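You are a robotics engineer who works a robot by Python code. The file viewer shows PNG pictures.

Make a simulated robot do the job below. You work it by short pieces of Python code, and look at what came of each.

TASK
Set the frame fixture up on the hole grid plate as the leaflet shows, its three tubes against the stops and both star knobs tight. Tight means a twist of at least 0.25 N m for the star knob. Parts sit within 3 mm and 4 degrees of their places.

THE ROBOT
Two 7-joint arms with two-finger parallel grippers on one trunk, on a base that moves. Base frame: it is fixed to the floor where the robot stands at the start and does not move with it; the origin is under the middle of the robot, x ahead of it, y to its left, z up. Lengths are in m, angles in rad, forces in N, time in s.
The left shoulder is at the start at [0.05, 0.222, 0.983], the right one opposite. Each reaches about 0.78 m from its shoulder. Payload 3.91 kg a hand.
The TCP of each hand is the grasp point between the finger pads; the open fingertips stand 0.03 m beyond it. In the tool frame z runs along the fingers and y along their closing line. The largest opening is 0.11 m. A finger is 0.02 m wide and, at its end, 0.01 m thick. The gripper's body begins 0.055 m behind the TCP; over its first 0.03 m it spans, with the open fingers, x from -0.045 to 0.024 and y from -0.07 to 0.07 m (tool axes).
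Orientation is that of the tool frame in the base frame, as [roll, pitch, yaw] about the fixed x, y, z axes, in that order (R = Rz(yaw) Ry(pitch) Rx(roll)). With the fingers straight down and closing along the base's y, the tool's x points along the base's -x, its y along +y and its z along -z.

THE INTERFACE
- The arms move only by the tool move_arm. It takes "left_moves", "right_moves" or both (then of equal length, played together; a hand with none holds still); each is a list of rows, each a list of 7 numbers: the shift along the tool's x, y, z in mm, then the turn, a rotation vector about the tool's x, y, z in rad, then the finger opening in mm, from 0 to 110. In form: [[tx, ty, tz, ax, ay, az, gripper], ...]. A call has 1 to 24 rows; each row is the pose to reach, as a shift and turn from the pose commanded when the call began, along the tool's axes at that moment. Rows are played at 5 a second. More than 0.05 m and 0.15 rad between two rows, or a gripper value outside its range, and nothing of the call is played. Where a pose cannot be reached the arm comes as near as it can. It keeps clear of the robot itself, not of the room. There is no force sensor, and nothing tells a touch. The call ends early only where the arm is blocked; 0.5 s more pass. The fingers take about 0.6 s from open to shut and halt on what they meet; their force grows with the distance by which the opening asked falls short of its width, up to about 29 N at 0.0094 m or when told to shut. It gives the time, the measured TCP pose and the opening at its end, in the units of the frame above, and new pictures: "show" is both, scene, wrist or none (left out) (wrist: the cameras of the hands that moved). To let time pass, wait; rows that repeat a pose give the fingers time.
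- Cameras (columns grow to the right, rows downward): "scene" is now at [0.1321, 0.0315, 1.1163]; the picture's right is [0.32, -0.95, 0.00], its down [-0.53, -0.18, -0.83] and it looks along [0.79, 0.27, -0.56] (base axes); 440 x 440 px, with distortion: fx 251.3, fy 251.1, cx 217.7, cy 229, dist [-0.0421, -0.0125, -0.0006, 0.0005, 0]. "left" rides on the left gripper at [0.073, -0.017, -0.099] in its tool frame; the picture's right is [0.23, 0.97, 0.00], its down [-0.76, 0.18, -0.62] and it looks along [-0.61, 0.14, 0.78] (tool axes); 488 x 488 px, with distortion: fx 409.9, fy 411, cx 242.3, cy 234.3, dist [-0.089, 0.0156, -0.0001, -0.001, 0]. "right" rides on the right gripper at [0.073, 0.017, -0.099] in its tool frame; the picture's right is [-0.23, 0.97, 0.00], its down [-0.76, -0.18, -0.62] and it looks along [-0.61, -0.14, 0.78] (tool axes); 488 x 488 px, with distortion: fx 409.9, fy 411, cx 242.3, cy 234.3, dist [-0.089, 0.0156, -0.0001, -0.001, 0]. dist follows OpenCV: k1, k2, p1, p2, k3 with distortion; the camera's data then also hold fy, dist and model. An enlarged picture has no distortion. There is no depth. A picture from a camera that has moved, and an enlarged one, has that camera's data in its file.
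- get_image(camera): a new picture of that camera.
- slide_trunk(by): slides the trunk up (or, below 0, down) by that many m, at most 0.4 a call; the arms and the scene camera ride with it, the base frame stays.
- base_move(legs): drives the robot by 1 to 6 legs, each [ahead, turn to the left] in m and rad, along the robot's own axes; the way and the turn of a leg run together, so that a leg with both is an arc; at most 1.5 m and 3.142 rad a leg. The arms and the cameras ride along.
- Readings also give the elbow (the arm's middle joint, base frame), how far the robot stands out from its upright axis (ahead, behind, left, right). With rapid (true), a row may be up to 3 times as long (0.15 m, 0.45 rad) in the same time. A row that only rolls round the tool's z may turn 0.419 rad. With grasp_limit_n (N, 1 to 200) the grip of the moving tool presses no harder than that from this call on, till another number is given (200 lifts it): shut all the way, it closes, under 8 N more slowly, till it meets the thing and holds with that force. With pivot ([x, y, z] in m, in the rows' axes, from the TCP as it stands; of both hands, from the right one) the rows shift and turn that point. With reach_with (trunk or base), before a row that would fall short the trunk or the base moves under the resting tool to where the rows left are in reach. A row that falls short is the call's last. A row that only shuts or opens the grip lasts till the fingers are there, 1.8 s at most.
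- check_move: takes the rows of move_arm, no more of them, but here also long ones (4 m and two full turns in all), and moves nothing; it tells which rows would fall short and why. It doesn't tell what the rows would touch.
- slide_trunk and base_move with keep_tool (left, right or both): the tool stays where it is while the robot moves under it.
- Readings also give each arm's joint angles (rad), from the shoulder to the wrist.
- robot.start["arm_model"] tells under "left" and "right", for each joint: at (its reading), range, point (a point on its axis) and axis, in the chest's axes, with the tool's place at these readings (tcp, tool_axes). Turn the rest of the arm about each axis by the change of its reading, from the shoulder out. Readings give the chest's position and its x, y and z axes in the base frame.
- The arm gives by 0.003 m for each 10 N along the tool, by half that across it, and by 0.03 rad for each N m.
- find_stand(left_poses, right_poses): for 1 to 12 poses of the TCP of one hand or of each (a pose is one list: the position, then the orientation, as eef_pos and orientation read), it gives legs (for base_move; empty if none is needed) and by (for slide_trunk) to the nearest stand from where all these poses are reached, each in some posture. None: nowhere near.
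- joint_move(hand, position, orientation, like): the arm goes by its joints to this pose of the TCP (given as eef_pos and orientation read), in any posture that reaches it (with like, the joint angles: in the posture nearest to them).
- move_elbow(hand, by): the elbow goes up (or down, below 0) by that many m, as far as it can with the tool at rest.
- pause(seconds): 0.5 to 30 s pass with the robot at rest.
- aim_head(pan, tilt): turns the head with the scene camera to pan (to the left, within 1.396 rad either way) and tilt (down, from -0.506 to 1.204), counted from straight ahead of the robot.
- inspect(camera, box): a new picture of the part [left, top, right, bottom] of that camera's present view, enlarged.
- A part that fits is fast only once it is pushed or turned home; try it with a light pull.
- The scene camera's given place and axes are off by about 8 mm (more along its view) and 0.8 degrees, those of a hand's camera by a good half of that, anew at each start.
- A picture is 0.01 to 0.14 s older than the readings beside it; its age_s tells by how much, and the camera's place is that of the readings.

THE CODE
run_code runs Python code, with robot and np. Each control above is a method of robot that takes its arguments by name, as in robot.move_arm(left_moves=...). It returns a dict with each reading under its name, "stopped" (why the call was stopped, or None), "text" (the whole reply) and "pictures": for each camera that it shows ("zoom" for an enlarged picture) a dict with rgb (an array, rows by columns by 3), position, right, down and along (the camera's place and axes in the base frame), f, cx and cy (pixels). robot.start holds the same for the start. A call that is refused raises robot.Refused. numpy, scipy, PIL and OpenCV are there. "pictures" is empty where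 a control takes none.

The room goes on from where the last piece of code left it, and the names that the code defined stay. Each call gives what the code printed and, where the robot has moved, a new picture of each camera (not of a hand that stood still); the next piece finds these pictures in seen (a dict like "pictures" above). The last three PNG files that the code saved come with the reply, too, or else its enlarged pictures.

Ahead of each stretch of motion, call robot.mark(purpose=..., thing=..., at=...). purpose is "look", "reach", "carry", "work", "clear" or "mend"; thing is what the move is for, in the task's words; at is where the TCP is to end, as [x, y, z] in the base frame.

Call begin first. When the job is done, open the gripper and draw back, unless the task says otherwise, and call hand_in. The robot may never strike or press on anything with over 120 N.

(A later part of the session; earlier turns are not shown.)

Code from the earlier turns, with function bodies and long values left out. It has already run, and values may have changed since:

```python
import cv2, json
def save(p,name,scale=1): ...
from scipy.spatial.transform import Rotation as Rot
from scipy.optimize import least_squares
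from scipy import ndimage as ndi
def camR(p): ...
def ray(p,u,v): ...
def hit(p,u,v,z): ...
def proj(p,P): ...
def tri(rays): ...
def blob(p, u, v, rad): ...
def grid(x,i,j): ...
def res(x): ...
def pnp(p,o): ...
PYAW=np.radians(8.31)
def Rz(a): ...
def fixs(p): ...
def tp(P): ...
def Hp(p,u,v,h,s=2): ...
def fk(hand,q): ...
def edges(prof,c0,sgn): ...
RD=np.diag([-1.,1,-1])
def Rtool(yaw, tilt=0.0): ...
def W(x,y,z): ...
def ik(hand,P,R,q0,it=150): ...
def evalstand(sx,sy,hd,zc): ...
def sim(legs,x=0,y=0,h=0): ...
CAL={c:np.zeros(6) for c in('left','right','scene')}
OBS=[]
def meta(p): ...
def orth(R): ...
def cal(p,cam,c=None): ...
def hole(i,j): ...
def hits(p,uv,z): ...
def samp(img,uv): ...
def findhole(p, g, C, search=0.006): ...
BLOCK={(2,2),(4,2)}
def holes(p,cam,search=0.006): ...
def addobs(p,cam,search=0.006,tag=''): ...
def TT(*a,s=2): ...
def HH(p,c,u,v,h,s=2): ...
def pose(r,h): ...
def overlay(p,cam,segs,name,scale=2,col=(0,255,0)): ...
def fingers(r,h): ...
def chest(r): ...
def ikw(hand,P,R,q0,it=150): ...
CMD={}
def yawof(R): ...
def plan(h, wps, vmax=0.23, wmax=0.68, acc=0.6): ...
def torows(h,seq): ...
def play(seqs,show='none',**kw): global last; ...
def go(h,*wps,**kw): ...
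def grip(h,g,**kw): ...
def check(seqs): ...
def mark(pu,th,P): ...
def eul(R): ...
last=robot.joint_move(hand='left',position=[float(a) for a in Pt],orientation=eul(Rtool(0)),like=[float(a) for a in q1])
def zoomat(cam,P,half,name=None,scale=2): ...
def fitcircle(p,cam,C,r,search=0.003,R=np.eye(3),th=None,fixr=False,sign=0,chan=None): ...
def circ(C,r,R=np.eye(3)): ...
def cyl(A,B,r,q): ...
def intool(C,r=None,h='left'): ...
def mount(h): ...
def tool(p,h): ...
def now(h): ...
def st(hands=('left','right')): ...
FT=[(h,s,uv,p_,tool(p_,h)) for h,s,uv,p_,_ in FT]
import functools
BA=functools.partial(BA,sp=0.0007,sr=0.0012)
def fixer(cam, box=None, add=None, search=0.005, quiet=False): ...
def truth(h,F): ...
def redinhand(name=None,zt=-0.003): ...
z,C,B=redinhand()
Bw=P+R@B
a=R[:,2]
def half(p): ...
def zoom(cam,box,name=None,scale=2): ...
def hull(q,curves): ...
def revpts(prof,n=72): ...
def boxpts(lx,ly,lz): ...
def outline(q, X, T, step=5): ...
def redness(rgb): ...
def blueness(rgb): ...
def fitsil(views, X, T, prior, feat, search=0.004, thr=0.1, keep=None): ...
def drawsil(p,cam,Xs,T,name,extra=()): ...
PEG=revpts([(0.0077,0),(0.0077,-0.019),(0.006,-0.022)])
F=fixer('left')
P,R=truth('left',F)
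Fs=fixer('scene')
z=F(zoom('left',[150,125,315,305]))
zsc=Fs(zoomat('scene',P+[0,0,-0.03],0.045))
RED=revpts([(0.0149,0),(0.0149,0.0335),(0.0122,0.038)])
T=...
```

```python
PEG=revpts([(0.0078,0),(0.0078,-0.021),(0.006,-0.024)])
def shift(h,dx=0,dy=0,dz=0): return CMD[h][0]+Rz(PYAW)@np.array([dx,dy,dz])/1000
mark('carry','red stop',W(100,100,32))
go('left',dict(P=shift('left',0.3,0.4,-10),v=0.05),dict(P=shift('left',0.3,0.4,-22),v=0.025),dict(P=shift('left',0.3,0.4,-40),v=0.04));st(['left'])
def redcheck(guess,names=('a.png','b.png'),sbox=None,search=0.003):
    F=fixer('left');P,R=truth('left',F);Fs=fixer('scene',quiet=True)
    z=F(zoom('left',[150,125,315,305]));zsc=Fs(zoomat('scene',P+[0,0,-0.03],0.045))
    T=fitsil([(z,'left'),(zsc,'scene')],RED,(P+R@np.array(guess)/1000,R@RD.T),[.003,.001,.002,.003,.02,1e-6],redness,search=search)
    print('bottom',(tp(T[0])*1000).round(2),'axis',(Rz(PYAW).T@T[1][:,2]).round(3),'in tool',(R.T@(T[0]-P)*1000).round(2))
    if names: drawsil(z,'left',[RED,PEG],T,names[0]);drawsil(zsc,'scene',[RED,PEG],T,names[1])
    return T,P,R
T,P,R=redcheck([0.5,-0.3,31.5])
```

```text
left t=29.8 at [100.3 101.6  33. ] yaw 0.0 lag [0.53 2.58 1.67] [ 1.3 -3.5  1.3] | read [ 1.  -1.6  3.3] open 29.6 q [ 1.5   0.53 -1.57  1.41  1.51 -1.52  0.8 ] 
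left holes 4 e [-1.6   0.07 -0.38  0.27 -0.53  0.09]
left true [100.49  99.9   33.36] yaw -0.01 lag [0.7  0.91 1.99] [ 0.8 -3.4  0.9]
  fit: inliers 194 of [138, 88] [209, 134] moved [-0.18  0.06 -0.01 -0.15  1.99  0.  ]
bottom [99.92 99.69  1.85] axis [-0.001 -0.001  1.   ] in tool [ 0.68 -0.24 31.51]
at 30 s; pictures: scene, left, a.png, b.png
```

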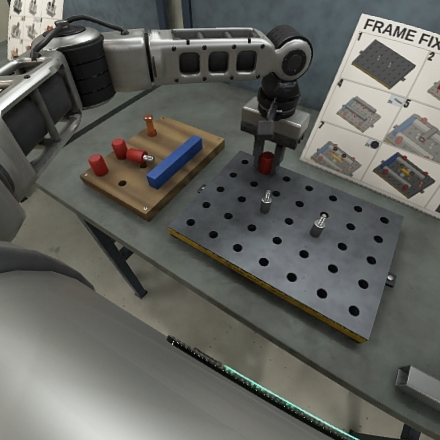

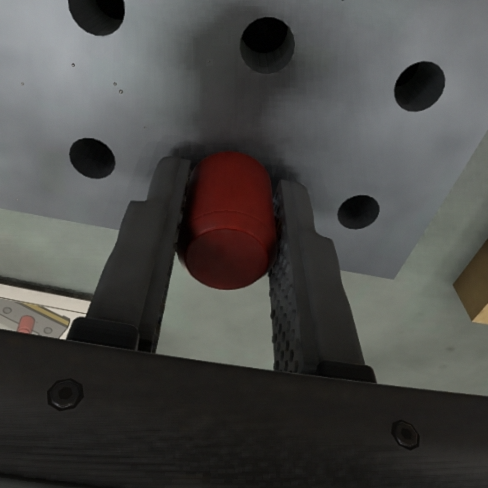

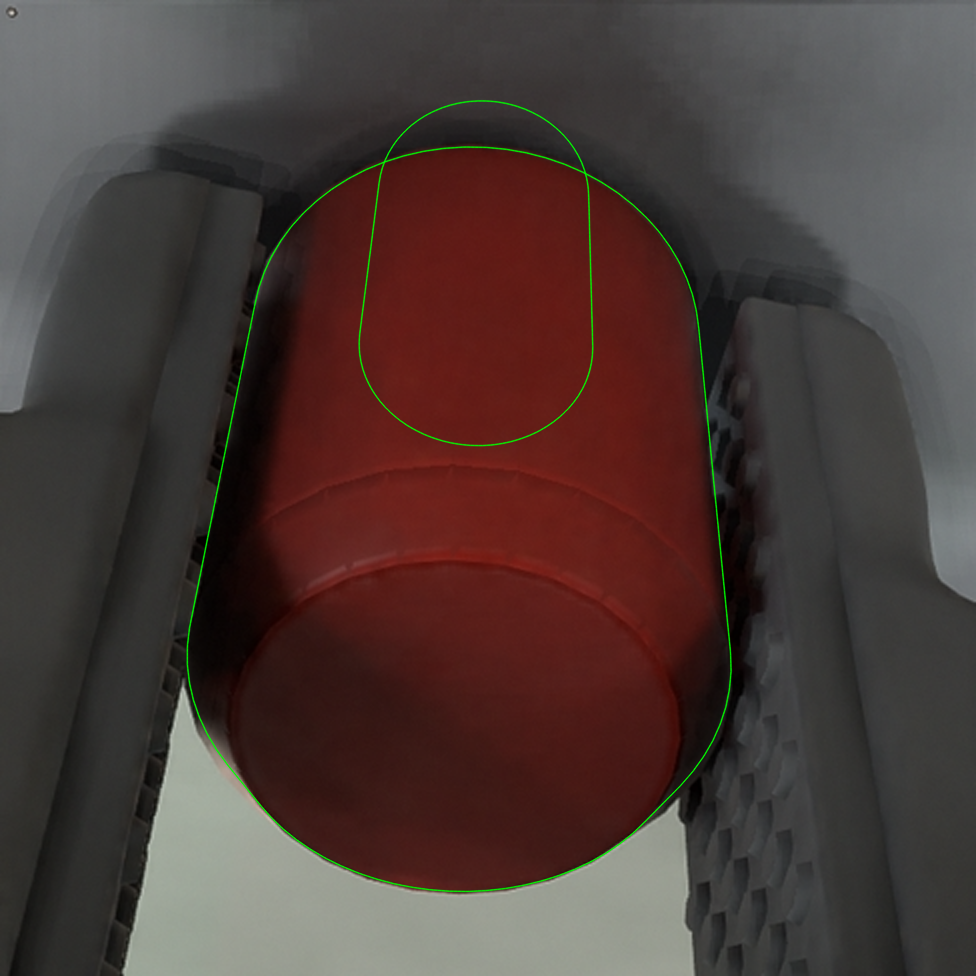

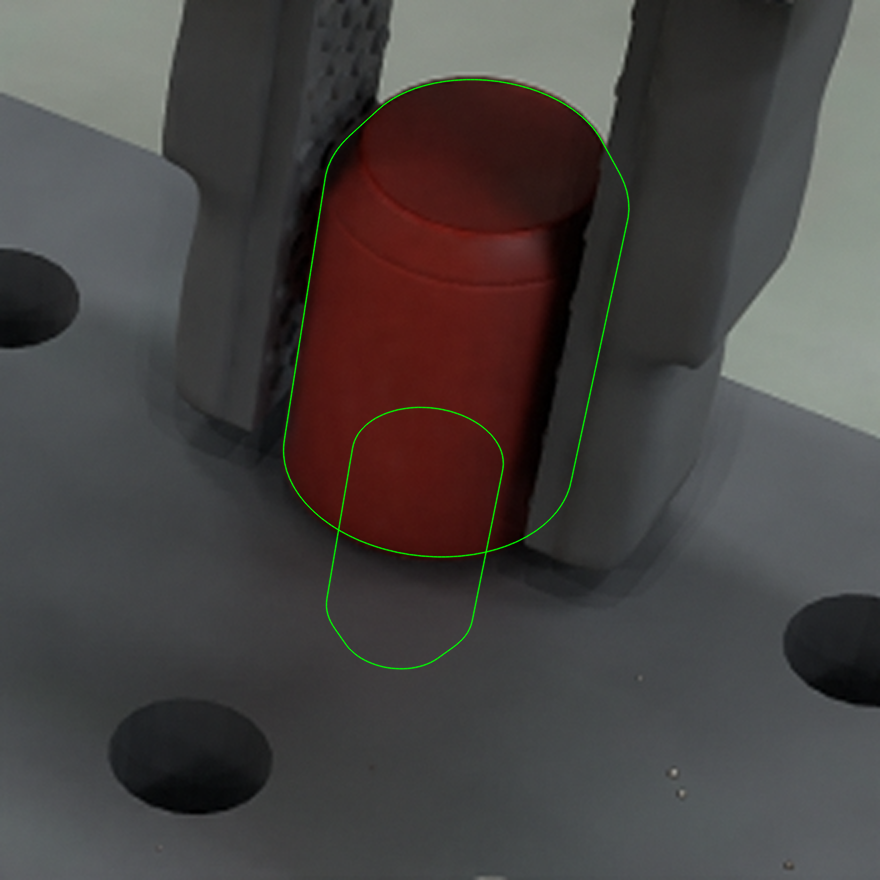

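```python
RED=revpts([(0.0135,0),(0.0149,0.0015),(0.0149,0.0355),(0.0122,0.040)]);PEG=revpts([(0.0078,0),(0.0078,-0.019),(0.006,-0.022)])
BLOCK|={(1,4)}
mark('clear','red stop',W(100,100,90))
play({'left':[(shift('left',dz=2),CMD['left'][1],50)]*2})
mark('reach','red stop',W(-95,400.5,35))
go('left',dict(P=shift('left',dz=70),b=0.02),dict(P=W(-95.5,399.5,108),b=0.025),dict(P=W(-95.5,399.5,80)));st(['left'])
def redstanding(x,y,name=None):
    z=zoomat('left',W(x,y,20),0.035,name)
    T=fitsil([(z,'left')],RED,(W(x,y,-3),Rz(PYAW)),[.003,.003,.0002,1e-5,1e-5,1e-6],redness,search=0.003)
    P,R=tool(z,'left');d=Rz(PYAW).T@(T[0]-P)*1000;print('stop',(tp(T[0])*1000).round(2),'from TCP',d.round(2));return d
d=redstanding(-95,400.5,'a.png')
```

```text
left t=33.1 at [-96.6 400.3  78.8] yaw 0.1 lag [-1.07  0.84 -1.19] [ 1.  -1.7  2.8] | read [-0.6  0.3 -0. ] open 49.4 q [ 1.52  1.6  -1.48  1.88  1.58 -1.61  0.19] 
  fit: inliers 150 of [156] [164] moved [-0.94 -0.77 -0.08  0.   -0.    0.  ]
stop [-95.94 399.73  -3.08] from TCP [  0.64  -0.61 -81.89]
at 33 s; pictures: scene, left, a.png
```

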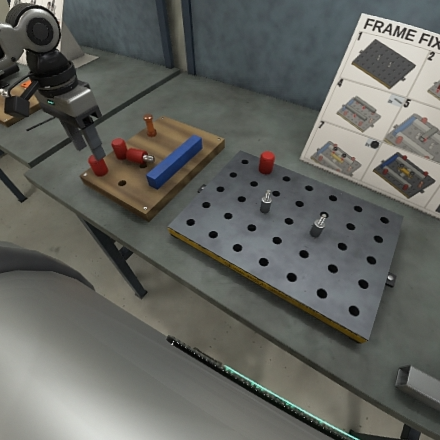

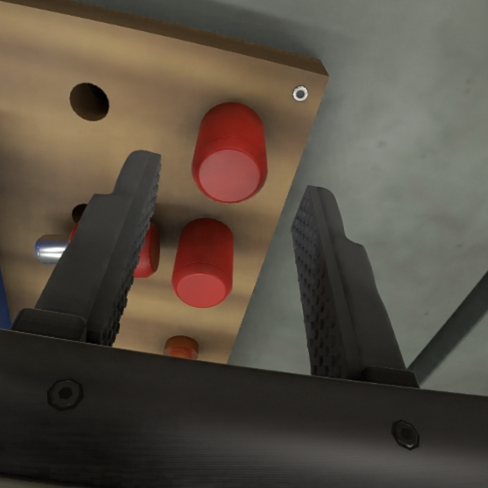

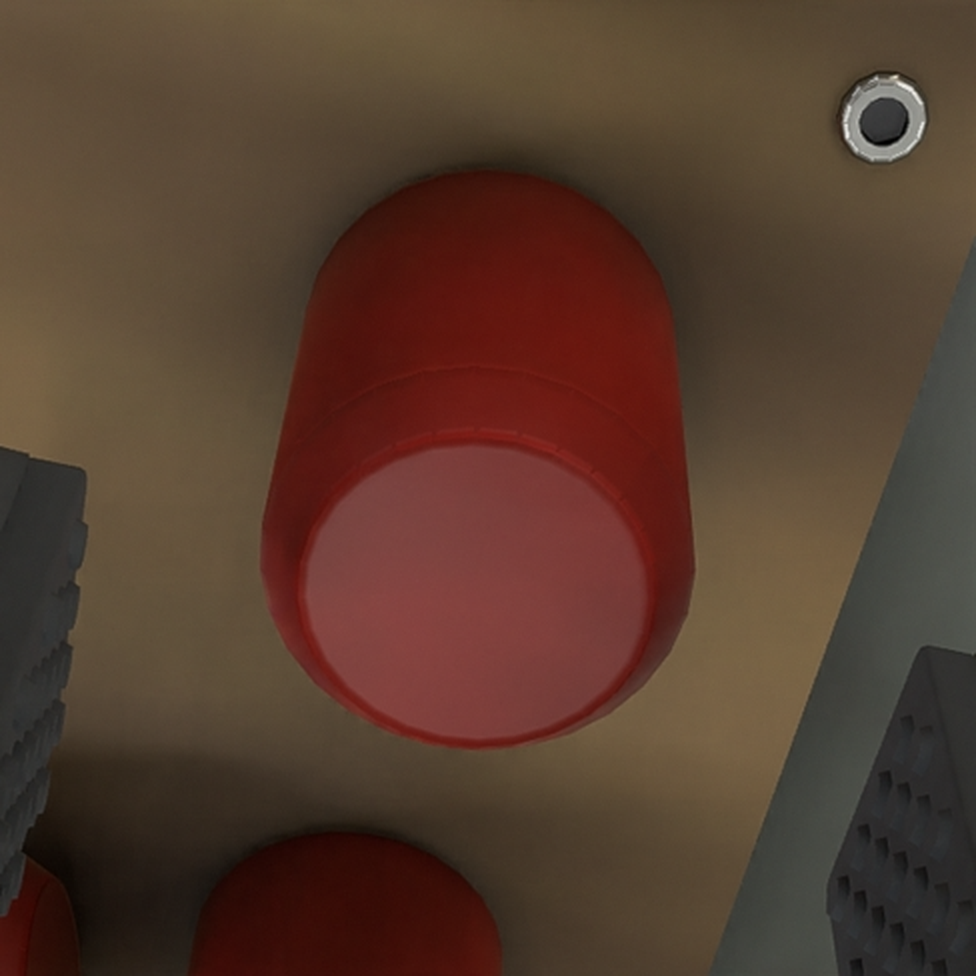

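```python
def pickred(d,to,zc=126):
    go('left',dict(P=shift('left',d[0],d[1],d[2]+36.5),v=0.12))
    grip('left',0);print('opening',last['left_opening']);assert 0.028<last['left_opening']<0.031
    mark('carry','red stop',W(*to,36))
    p0=tp(CMD['left'][0])*1000
    go('left',dict(P=shift('left',dz=29),v=0.04),dict(P=W(p0[0],p0[1],zc),b=0.025),dict(P=W(to[0]-0.3,to[1]-1,zc),b=0.03),dict(P=W(to[0]-0.3,to[1]-1,72)),vmax=0.2,acc=0.4);st(['left'])
pickred(d,(100,-100))
T,P,R=redcheck([0,-0.3,36.5])
```

```text
opening 0.0295
left t=39.9 at [ 99.3 -99.   69.4] yaw 0.0 lag [-0.45  2.01 -2.6 ] [ 1.4 -1.6  1.2] | read [ 0.7  0.  -0. ] open 29.5 q [ 1.57 -0.03 -1.56  1.07  1.56 -1.58  1.01] 
left holes 5 e [-0.25  1.04 -0.44 -0.32 -0.16 -0.16]
left true [ 99.86 -99.13  70.42] yaw 0.01 lag [ 0.16  1.87 -1.58] [ 1.2 -1.9  1.2]
  fit: inliers 190 of [139, 79] [205, 137] moved [  0.47   0.04   0.9   -0.02 -14.17  -0.  ]
bottom [100.41 -99.35  34.83] axis [-0.016 -0.001  1.   ] in tool [-0.47 -0.26 35.6 ]
at 40 s; pictures: scene, left, a.png, b.png
```

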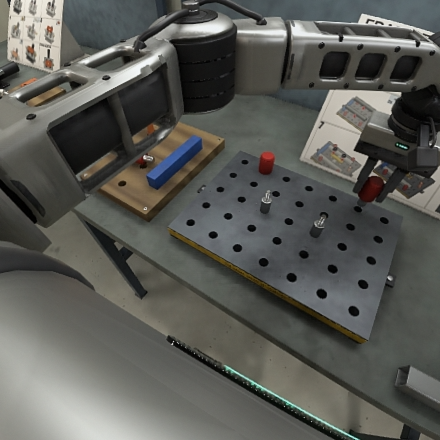

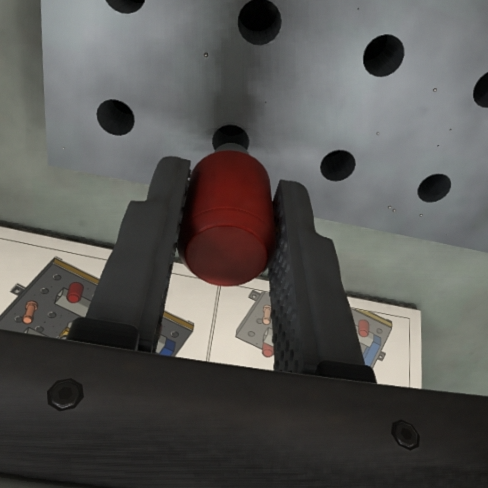

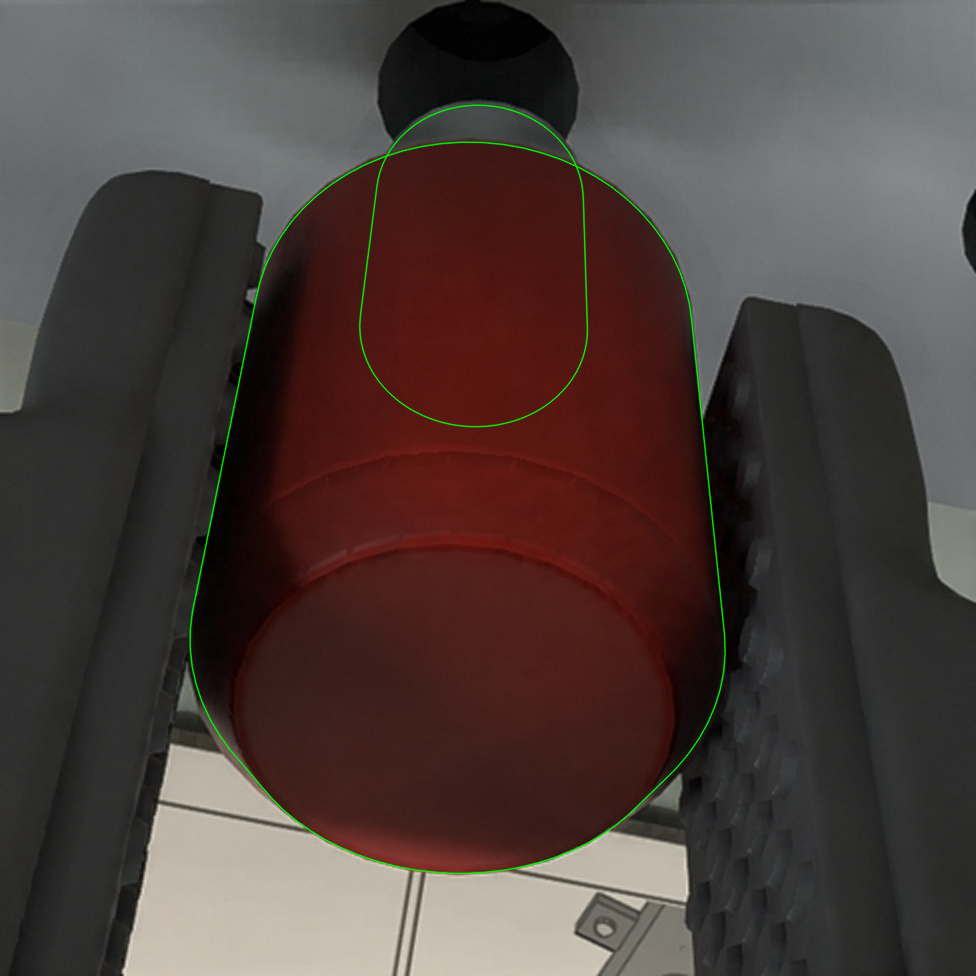

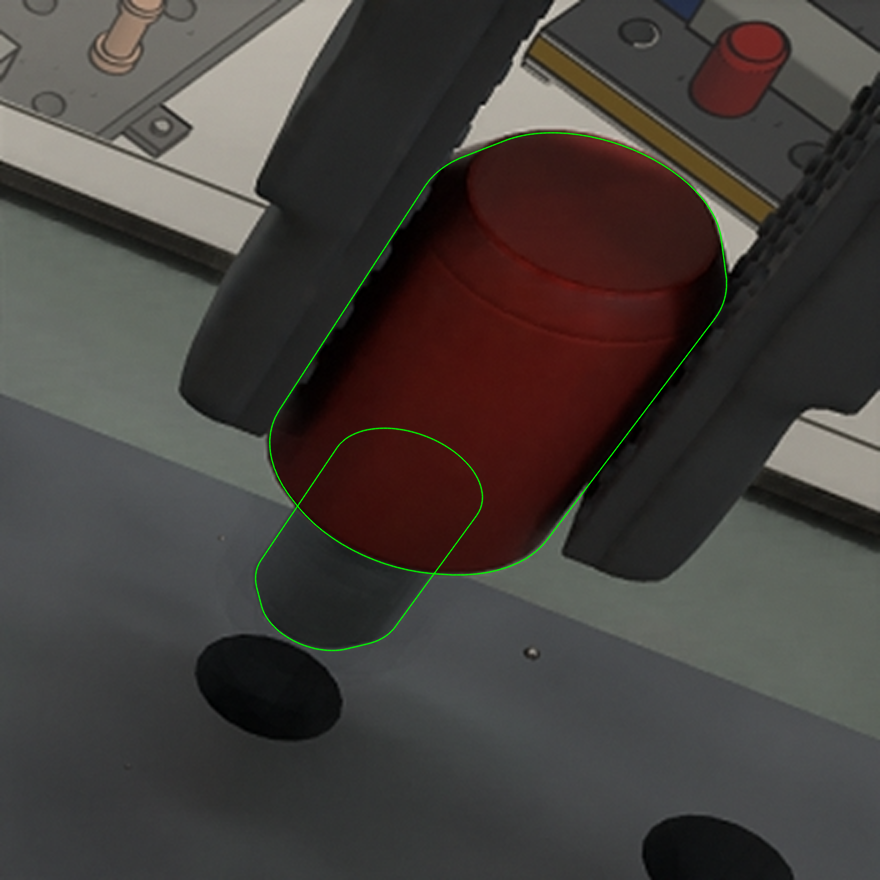

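```python
def insert(T,to,push=4,h='left'):
    b=tp(T[0])*1000;dx,dy=to[0]-b[0],to[1]-b[1]
    go(h,dict(P=shift(h,dx,dy,-(b[2]-26)),v=0.05),dict(P=shift(h,dx,dy,-(b[2]-15)),v=0.025),dict(P=shift(h,dx,dy,-b[2]-push),v=0.04))
insert(T,(100,-100))
T,P,R=redcheck([0,-0.3,35.6],names=None)
```

```text
left holes 6 e [-0.21 -0.31 -0.6   0.06 -0.41  0.64]
left true [  99.24 -100.09   35.5 ] yaw 0.02 lag [-0.05  1.56  2.32] [ 0.5 -2.   1.4]
  fit: inliers 185 of [130, 76] [205, 137] moved [ 0.55  0.11 -0.43  0.15 -0.73  0.  ]
bottom [  99.86 -100.27   -0.53] axis [-0.003 -0.001  1.   ] in tool [-0.55 -0.19 36.03]
at 41 s; pictures: scene, left, 113_zoom.png, 114_zoom.png, 116_zoom.png
```

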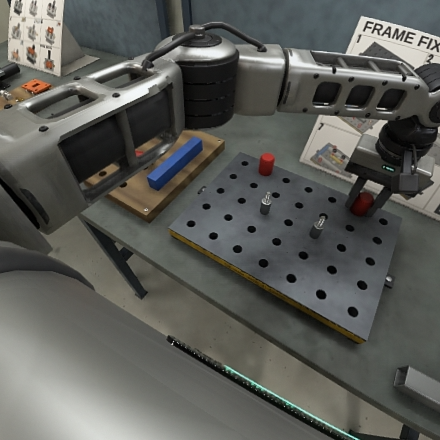

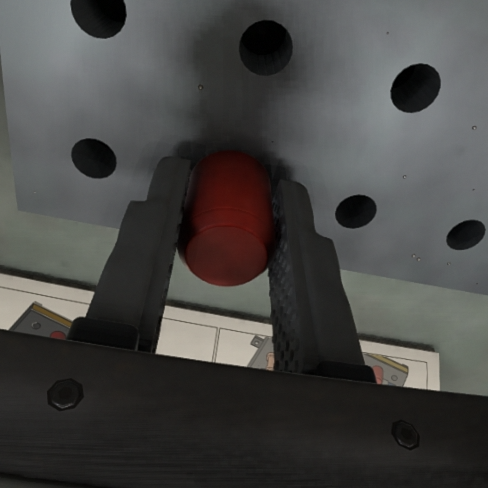

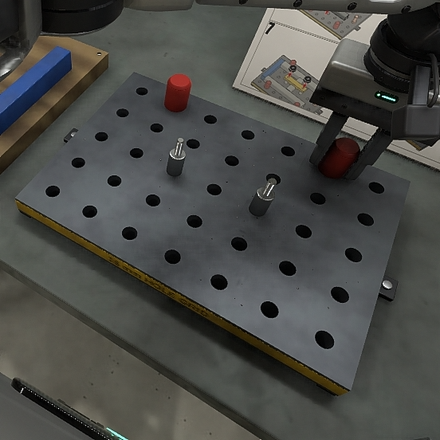

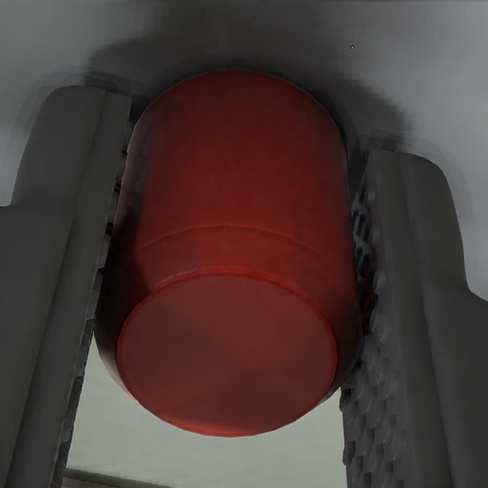

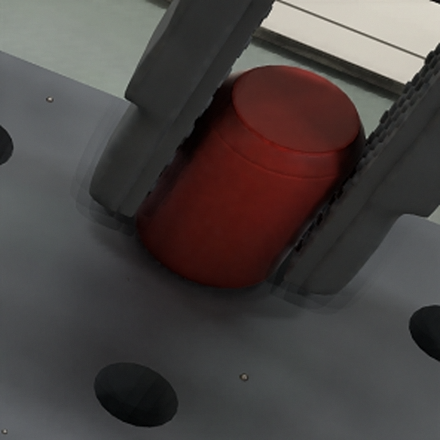

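```python
BLOCK|={(5,4)}
def release(h,g,thing,dz=2):
    mark('clear',thing,shift(h,dz=60));play({h:[(shift(h,dz=dz),CMD[h][1],g)]*2})
release('left',50,'red stop')
mark('reach','red stop',W(-30,400,35))
go('left',dict(P=shift('left',dz=72),b=0.02),dict(P=W(-30.3,399.5,108),R=Rtool(np.pi/2),b=0.025),dict(P=W(-30.3,399.5,80)));st(['left'])
d=redstanding(-30,400.5,'a.png')
```

```text
left t=45.7 at [-29.  401.9  77.8] yaw 90.1 lag [ 1.28  2.44 -2.2 ] [ 0.9 -1.7  2.5] | read [-0.7  1.3  0.8] open 49.6 q [ 1.56  1.38 -1.52  1.64  1.57 -1.6   1.75] 
  fit: inliers 148 of [160] [164] moved [ 1.98 -0.67 -0.22  0.    0.   -0.  ]
stop [-28.02 399.83  -3.22] from TCP [  0.99  -2.11 -81.02]
at 46 s; pictures: scene, left, a.png
```

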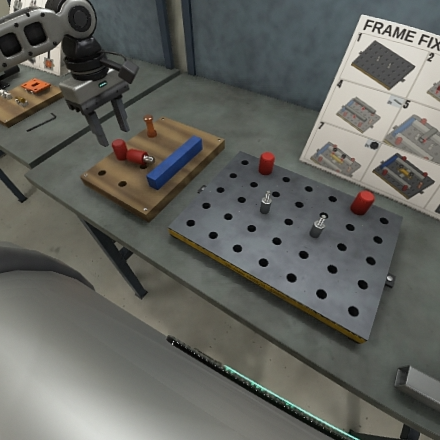

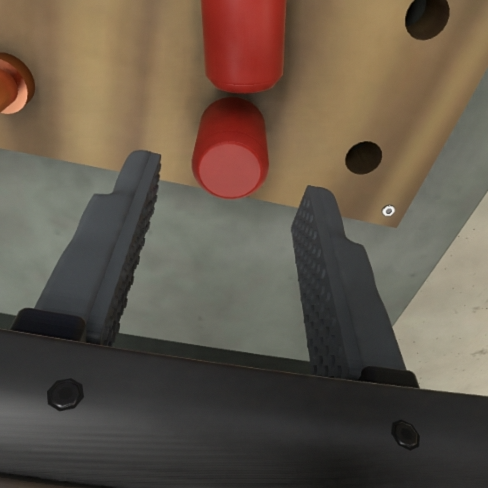

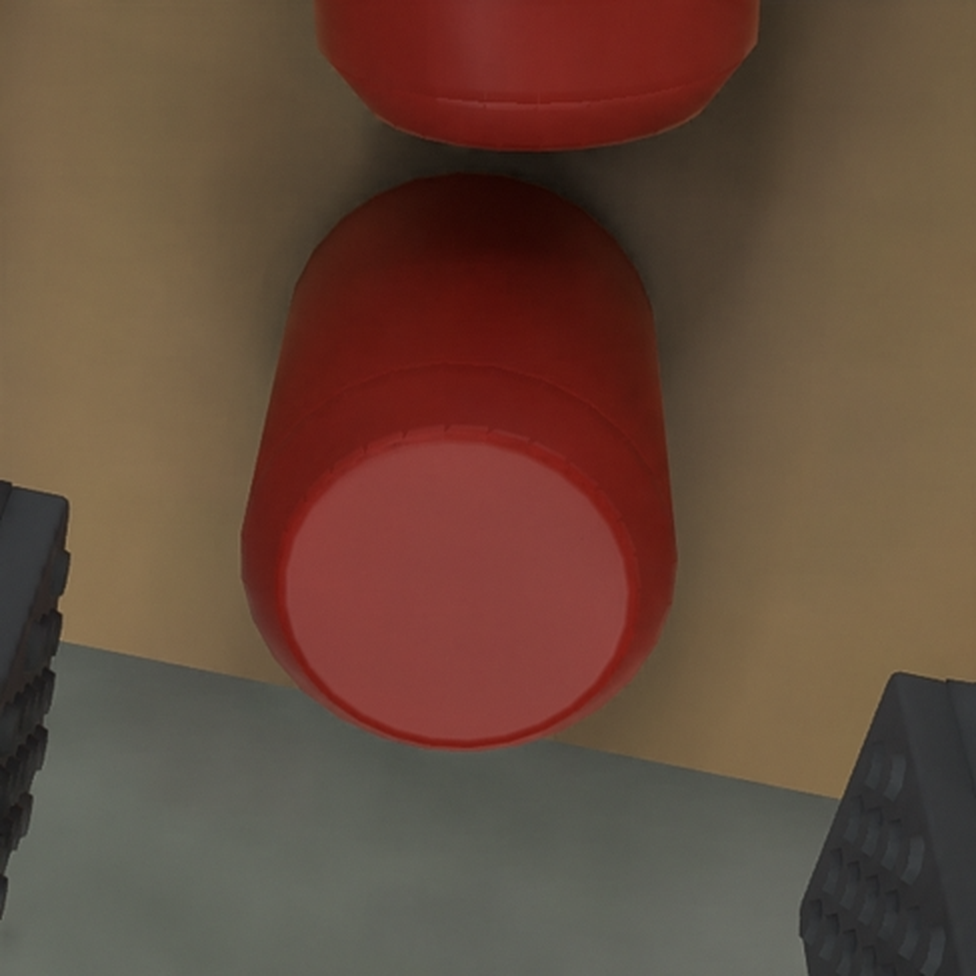

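```python
go('left',dict(P=shift('left',d[0],d[1],d[2]+36.5),v=0.12))
grip('left',0);print('opening',last['left_opening']);assert 0.028<last['left_opening']<0.031
mark('carry','red stop',W(-100,-100,36))
p0=tp(CMD['left'][0])*1000
go('left',dict(P=shift('left',dz=29),v=0.04),dict(P=W(p0[0],p0[1],122),b=0.025),dict(P=W(-100.3,-101.5,122),R=Rtool(0),b=0.03),dict(P=W(-100.3,-101.5,72)),vmax=0.2,acc=0.4);st(['left'])
T,P,R=redcheck([0,-0.3,36])
```

```text
opening 0.0293
left t=51.9 at [-100.3  -99.4   71.4] yaw 0.2 lag [-0.04  2.08 -0.58] [ 5.9 -0.8  3.3] | read [ 0.6 -0.4  1.1] open 29.5 q [ 1.61  0.15 -1.59  1.96  1.6  -1.55  1.73] 
left holes 8 e [-0.51 -0.01  0.5   1.32 -1.17 -0.47]
left true [-100.02 -100.01   70.92] yaw 0.17 lag [ 0.28  1.49 -1.08] [4.4 0.2 3. ]
  fit: inliers 201 of [142, 83] [203, 125] moved [ 1.67  0.07 -1.82 -1.82 12.01 -0.  ]
bottom [ -98.35 -100.07   33.1 ] axis [ 0.012 -0.003  1.   ] in tool [-1.67 -0.23 37.82]
at 52 s; pictures: scene, left, a.png, b.png
```

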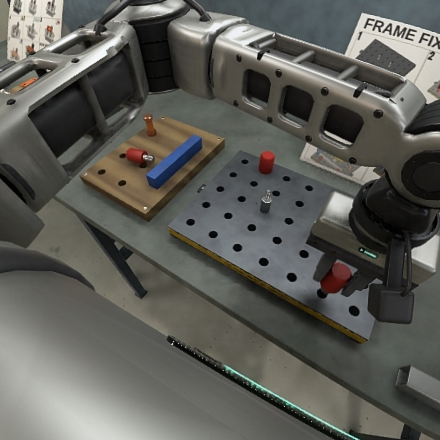

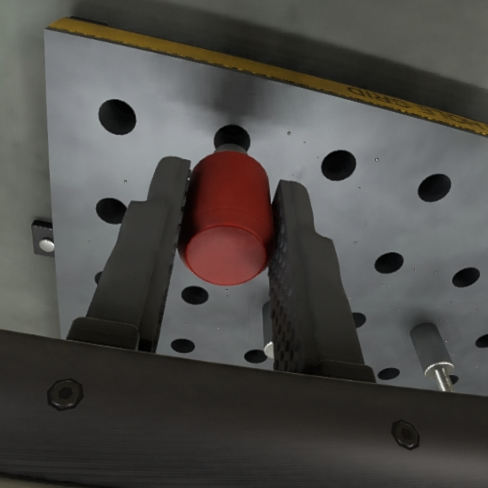

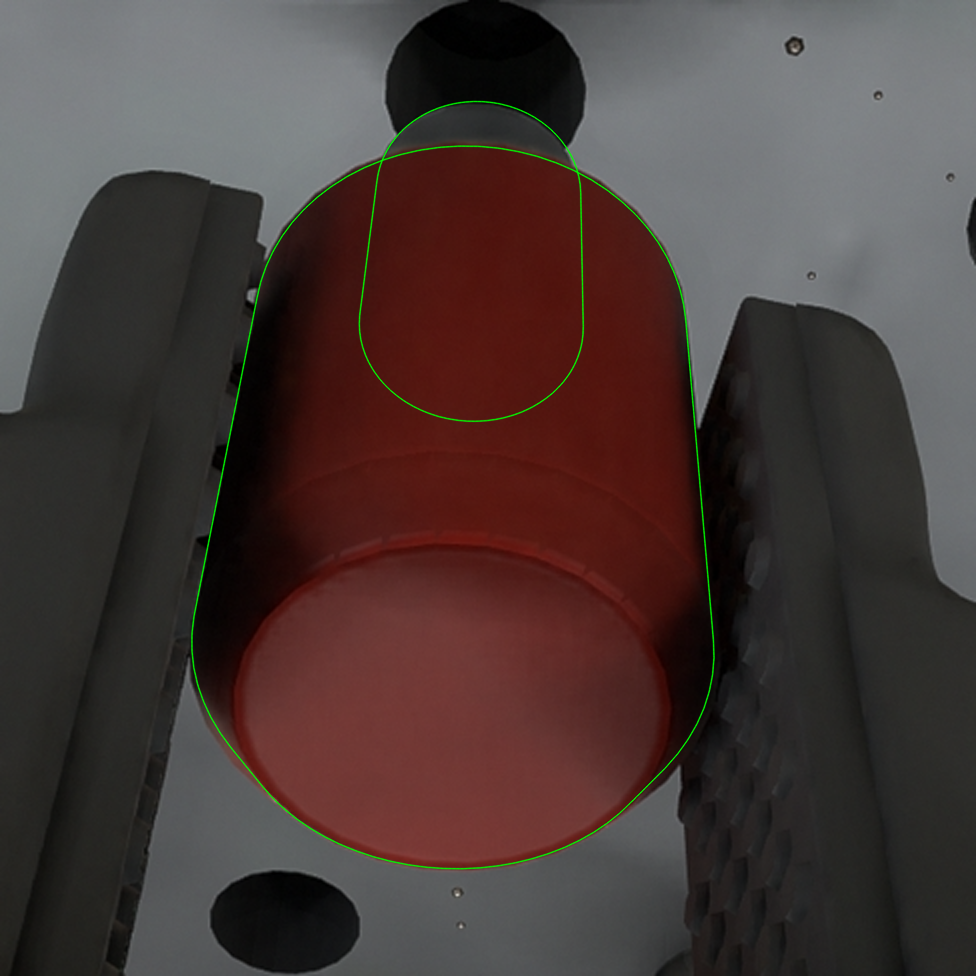

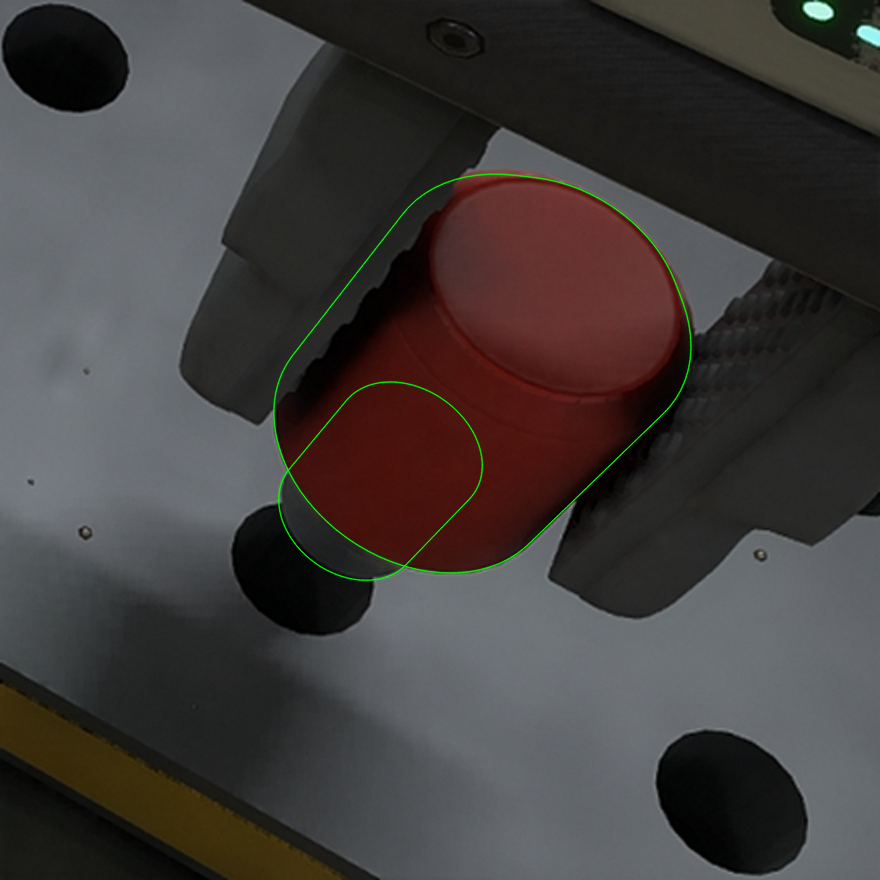

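```python
insert((W(-99.1,-100.1,34.5),None),(-100,-100))
T,P,R=redcheck([-0.9,-0.3,36.3],names=None)
```

```text
left holes 5 e [ 0.1  -0.41 -0.06  1.28  0.26 -0.62]
left true [-100.98  -99.76   36.2 ] yaw 0.19 lag [0.22 1.64 2.7 ] [ 1.5 -3.   3.3]
  fit: inliers 167 of [141, 60] [203, 123] moved [ 0.59  0.14 -1.08 -0.57 13.66 -0.  ]
bottom [-99.38 -99.86  -1.18] axis [ 0.011 -0.001  1.   ] in tool [-1.49 -0.16 37.38]
at 54 s; pictures: scene, left, 136_zoom.png, 137_zoom.png, 139_zoom.png
```

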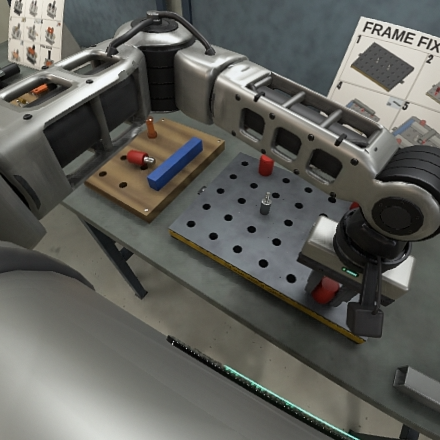

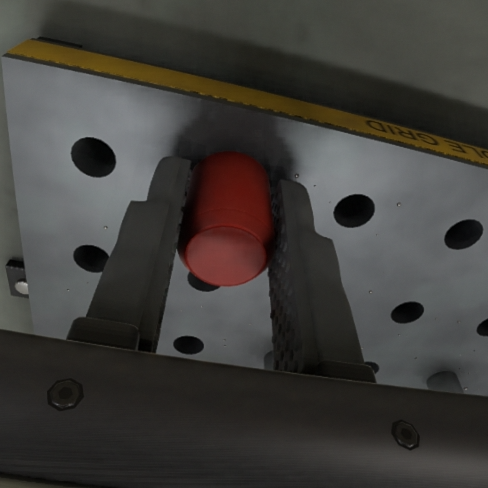

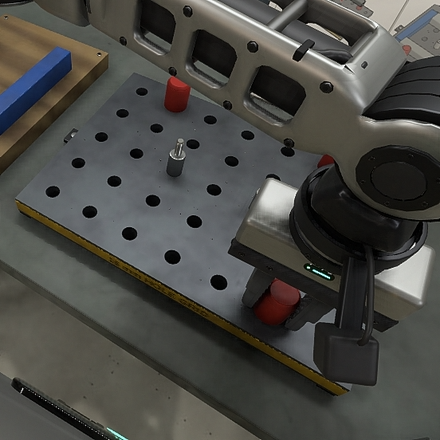

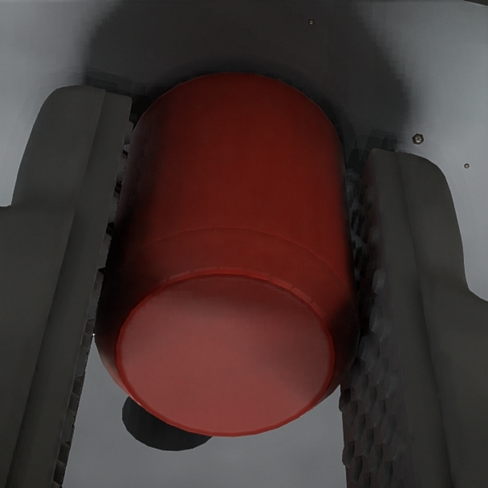

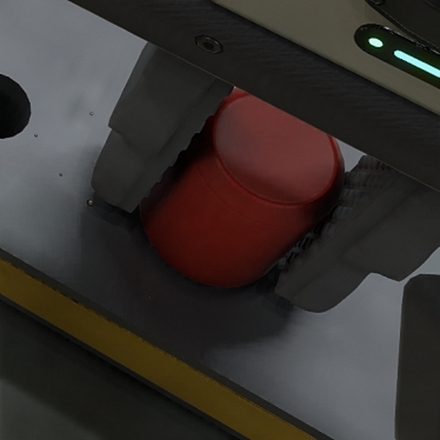

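```python
BLOCK|={(5,0)}
Fs=fixer('scene',quiet=True);zm2=Fs(zoom('scene',[115,135,165,180]))
def lyingT(b,ang):  # shoulder centre, direction of the top (deg from +x)
    zt=Rz(PYAW+np.radians(ang))@[1,0,0];xx=np.array([0,0,1.]);return (W(*b),np.c_[xx,np.cross(zt,xx),zt])
TL=fitsil([(zm2,'scene')],RED,lyingT((-20,336,12),102.7),[.0002,.003,.003,.1,1e-5,1e-6],redness,search=0.004)
def showL(TL): a=Rz(PYAW).T@TL[1][:,2];print('shoulder',(tp(TL[0])*1000).round(2),'top toward',np.degrees(np.arctan2(a[1],a[0])).round(2));return np.arctan2(a[1],a[0])
ang=showL(TL);drawsil(zm2,'scene',[RED,PEG],TL,'a.png')
Rg=Rtool(ang-np.pi,np.radians(48));Pg=TL[0]+TL[1][:,2]*0.018-Rg[:,2]*0.0222;print(tp(Pg),Rg[:,2],TL[1][:,2])
Ph=Pg-Rg[:,2]*0.025+[0,0,0.025]
Ri=Rtool(ang-np.pi,np.radians(-42));Pi=W(-100,100,18)-Ri[:,2]*0.0222
sq=plan('left',[dict(P=shift('left',dz=75),b=0.02,g=52),dict(P=Ph+[0,0,0.045],R=Rg,b=0.025),dict(P=Ph),dict(P=Pg),dict(P=Pg+[0,0,0.07]),dict(P=Pi+[0,0,0.07],R=Ri),dict(P=Pi)])
check({'left':sq})
print(ikw('left',Pg,Rg,last['left_joint angles']),ikw('left',Pi,Ri,last['left_joint angles']))
```

```text
fit: inliers 72 of [89] [109] moved [ 0.02  0.95  0.1  23.29  0.    0.  ]
shoulder [-19.09 336.3   12.02] top toward 104.03
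[-0.0275  0.3698  0.0269] [ 0.2849 -0.6864 -0.6691] [-0.3833  0.9236  0.    ]
37 rows: every row is in reach
(array([ 0.754 ,  1.3729, -0.9456,  1.2872,  2.3345, -1.4016, -1.7062]), np.float64(3.0078291198402294e-16), array([-333.,  429.,  217.])) (array([ 1.8632,  0.1911, -2.1713,  1.9593,  1.8234, -1.6857,  0.2001]), np.float64(2.0580267702777667e-16), array([-86., 201., 337.]))
at 54 s; pictures: scene, a.png
```

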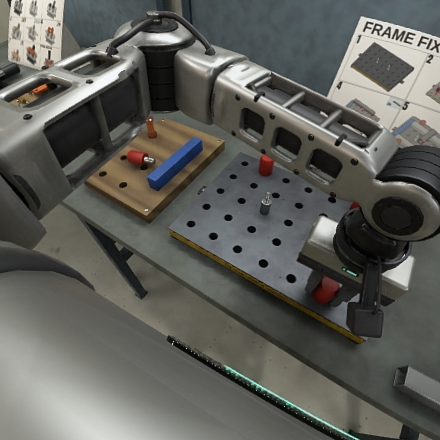

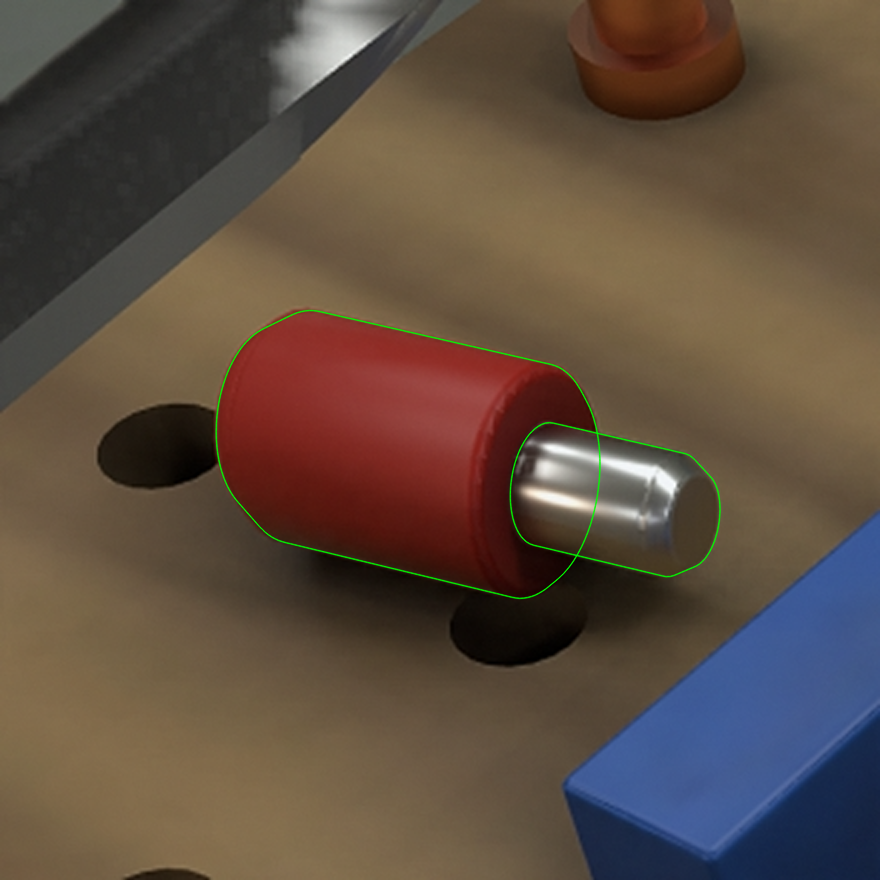

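```python
release('left',52,'red stop')
mark('mend','fallen red stop',Pg)
go('left',dict(P=shift('left',dz=75),b=0.02),dict(P=Ph+[0,0,0.045],R=Rg,b=0.025),dict(P=Ph));st(['left'])
Fs=fixer('scene',quiet=True);zm2=Fs(zoomat('scene',TL[0]+TL[1][:,2]*0.03,0.07))
z=zoomat('left',TL[0]+TL[1][:,2]*0.015,0.04)
P,R=tool(z,'left')
T2=fitsil([(z,'left')],RED,TL,[.003,.003,.001,.03,1e-5,1e-6],redness,search=0.004);showL(T2)
drawsil(z,'left',[RED,PEG],T2,'a.png')
fg=[[P+R@np.array(v) for v in[(0.01,s*.026,-0.02),(0.01,s*.026,0.03),(-0.01,s*.026,0.03),(-0.01,s*.026,-0.02)]] for s in(1,-1)]
drawsil(zm2,'scene',[RED,PEG],TL,'b.png',fg)
```

```text
left t=58.2 at [-32.3 389.8  64.7] yaw -76.2 lag [-0.32  2.04 -3.9 ] [-2.9 -2.3 -4. ] | read [ 0.8 -1.4 -1. ] open 52.5 q [ 1.24  1.43 -1.42  1.26  2.43 -1.46 -1.72] 
  fit: inliers 111 of [136] [145] moved [-0.62 -1.05  0.92 -0.89 -0.    0.  ]
shoulder [-20.34 336.94  11.41] top toward 103.98
at 58 s; pictures: scene, left, a.png, b.png
```

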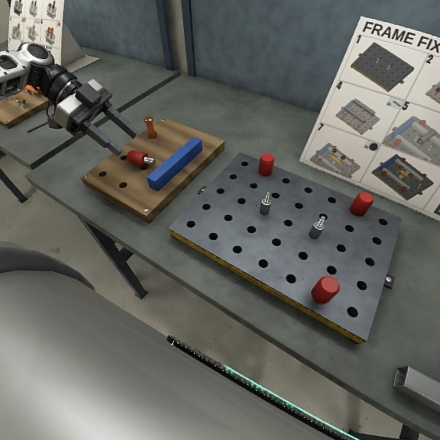

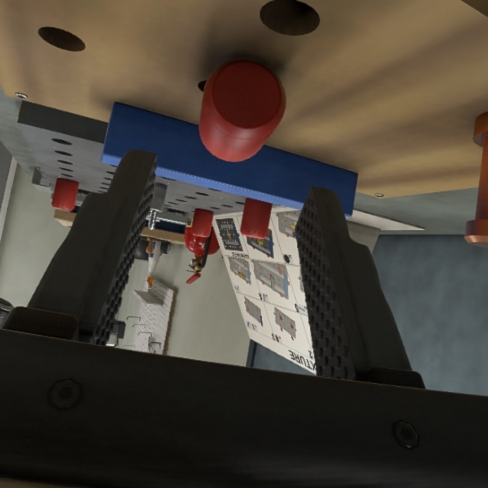

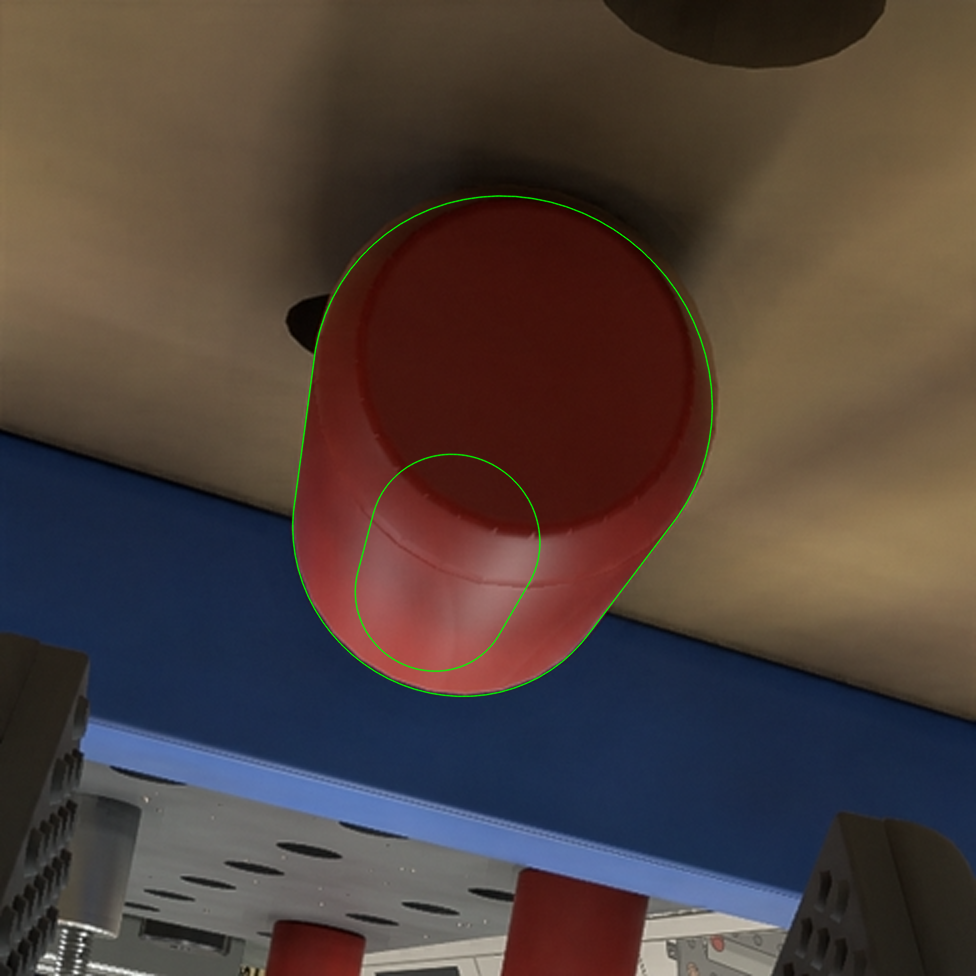

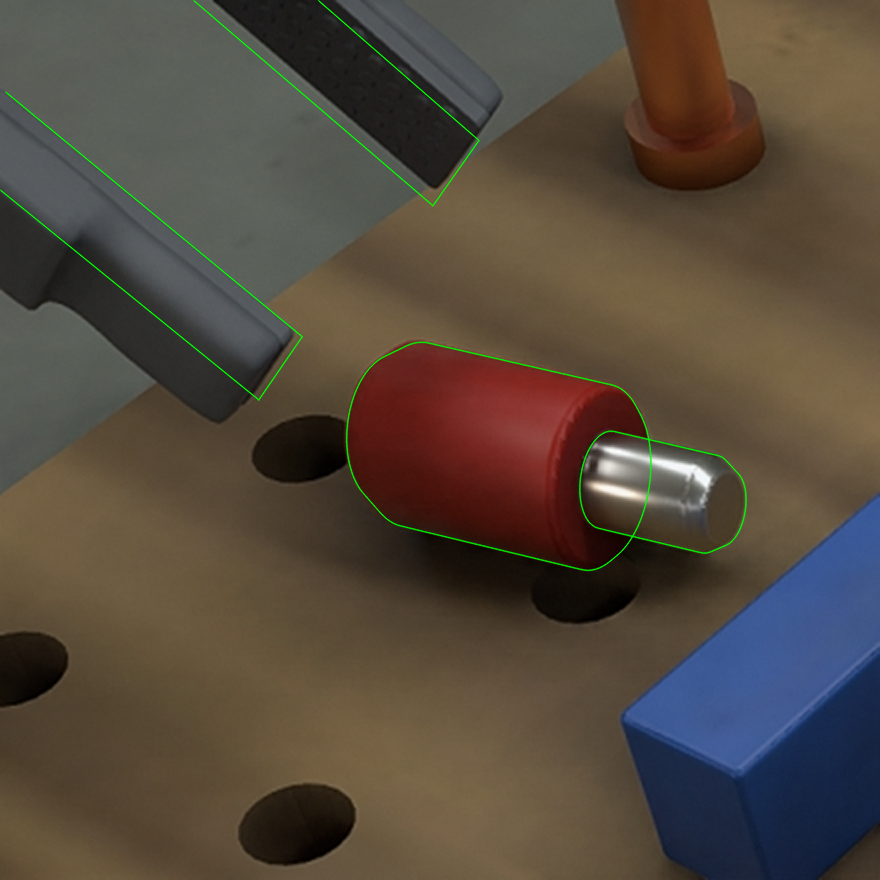

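```python
Pg2=T2[0]+T2[1][:,2]*0.018-Rg[:,2]*0.0222;dP=Pg2-P;print(Rz(PYAW).T@dP*1000)
go('left',dict(P=CMD['left'][0]+dP,v=0.08));grip('left',0);st(['left'])
z=zoom('left',[150,110,330,290]);P,R=tool(z,'left')
Fs=fixer('scene',quiet=True);zm2=Fs(zoomat('scene',TL[0]+TL[1][:,2]*0.015,0.05))
T3=fitsil([(z,'left')],RED,T2,[.003,.003,.001,.03,1e-2,1e-6],redness,search=0.003);showL(T3)
print('in tool',R.T@(T3[0]-P)*1000,R.T@T3[1][:,2])
drawsil(z,'left',[RED,PEG],T3,'a.png');drawsil(zm2,'scene',[RED,PEG],T3,'b.png')
```

```text
[  3.5948 -19.4206 -38.4446]
left t=59.9 at [-29.2 370.4  29.2] yaw -76.2 lag [-0.82  2.01 -0.98] [-2.4 -3.  -3.8] | read [-0.   0.2 -0.9] open 29.1 q [ 1.16  1.41 -1.44  1.3   2.45 -1.35 -1.76] 
  fit: inliers 102 of [141] [167] moved [ 0.44 -0.74 -1.43 15.71  9.4  -0.  ]
shoulder [-20.71 335.37  11.85] top toward 104.88
in tool [-11.1093  -0.1658  38.4024] [ 0.6597 -0.0186 -0.7513]
at 60 s; pictures: scene, left, a.png, b.png
```

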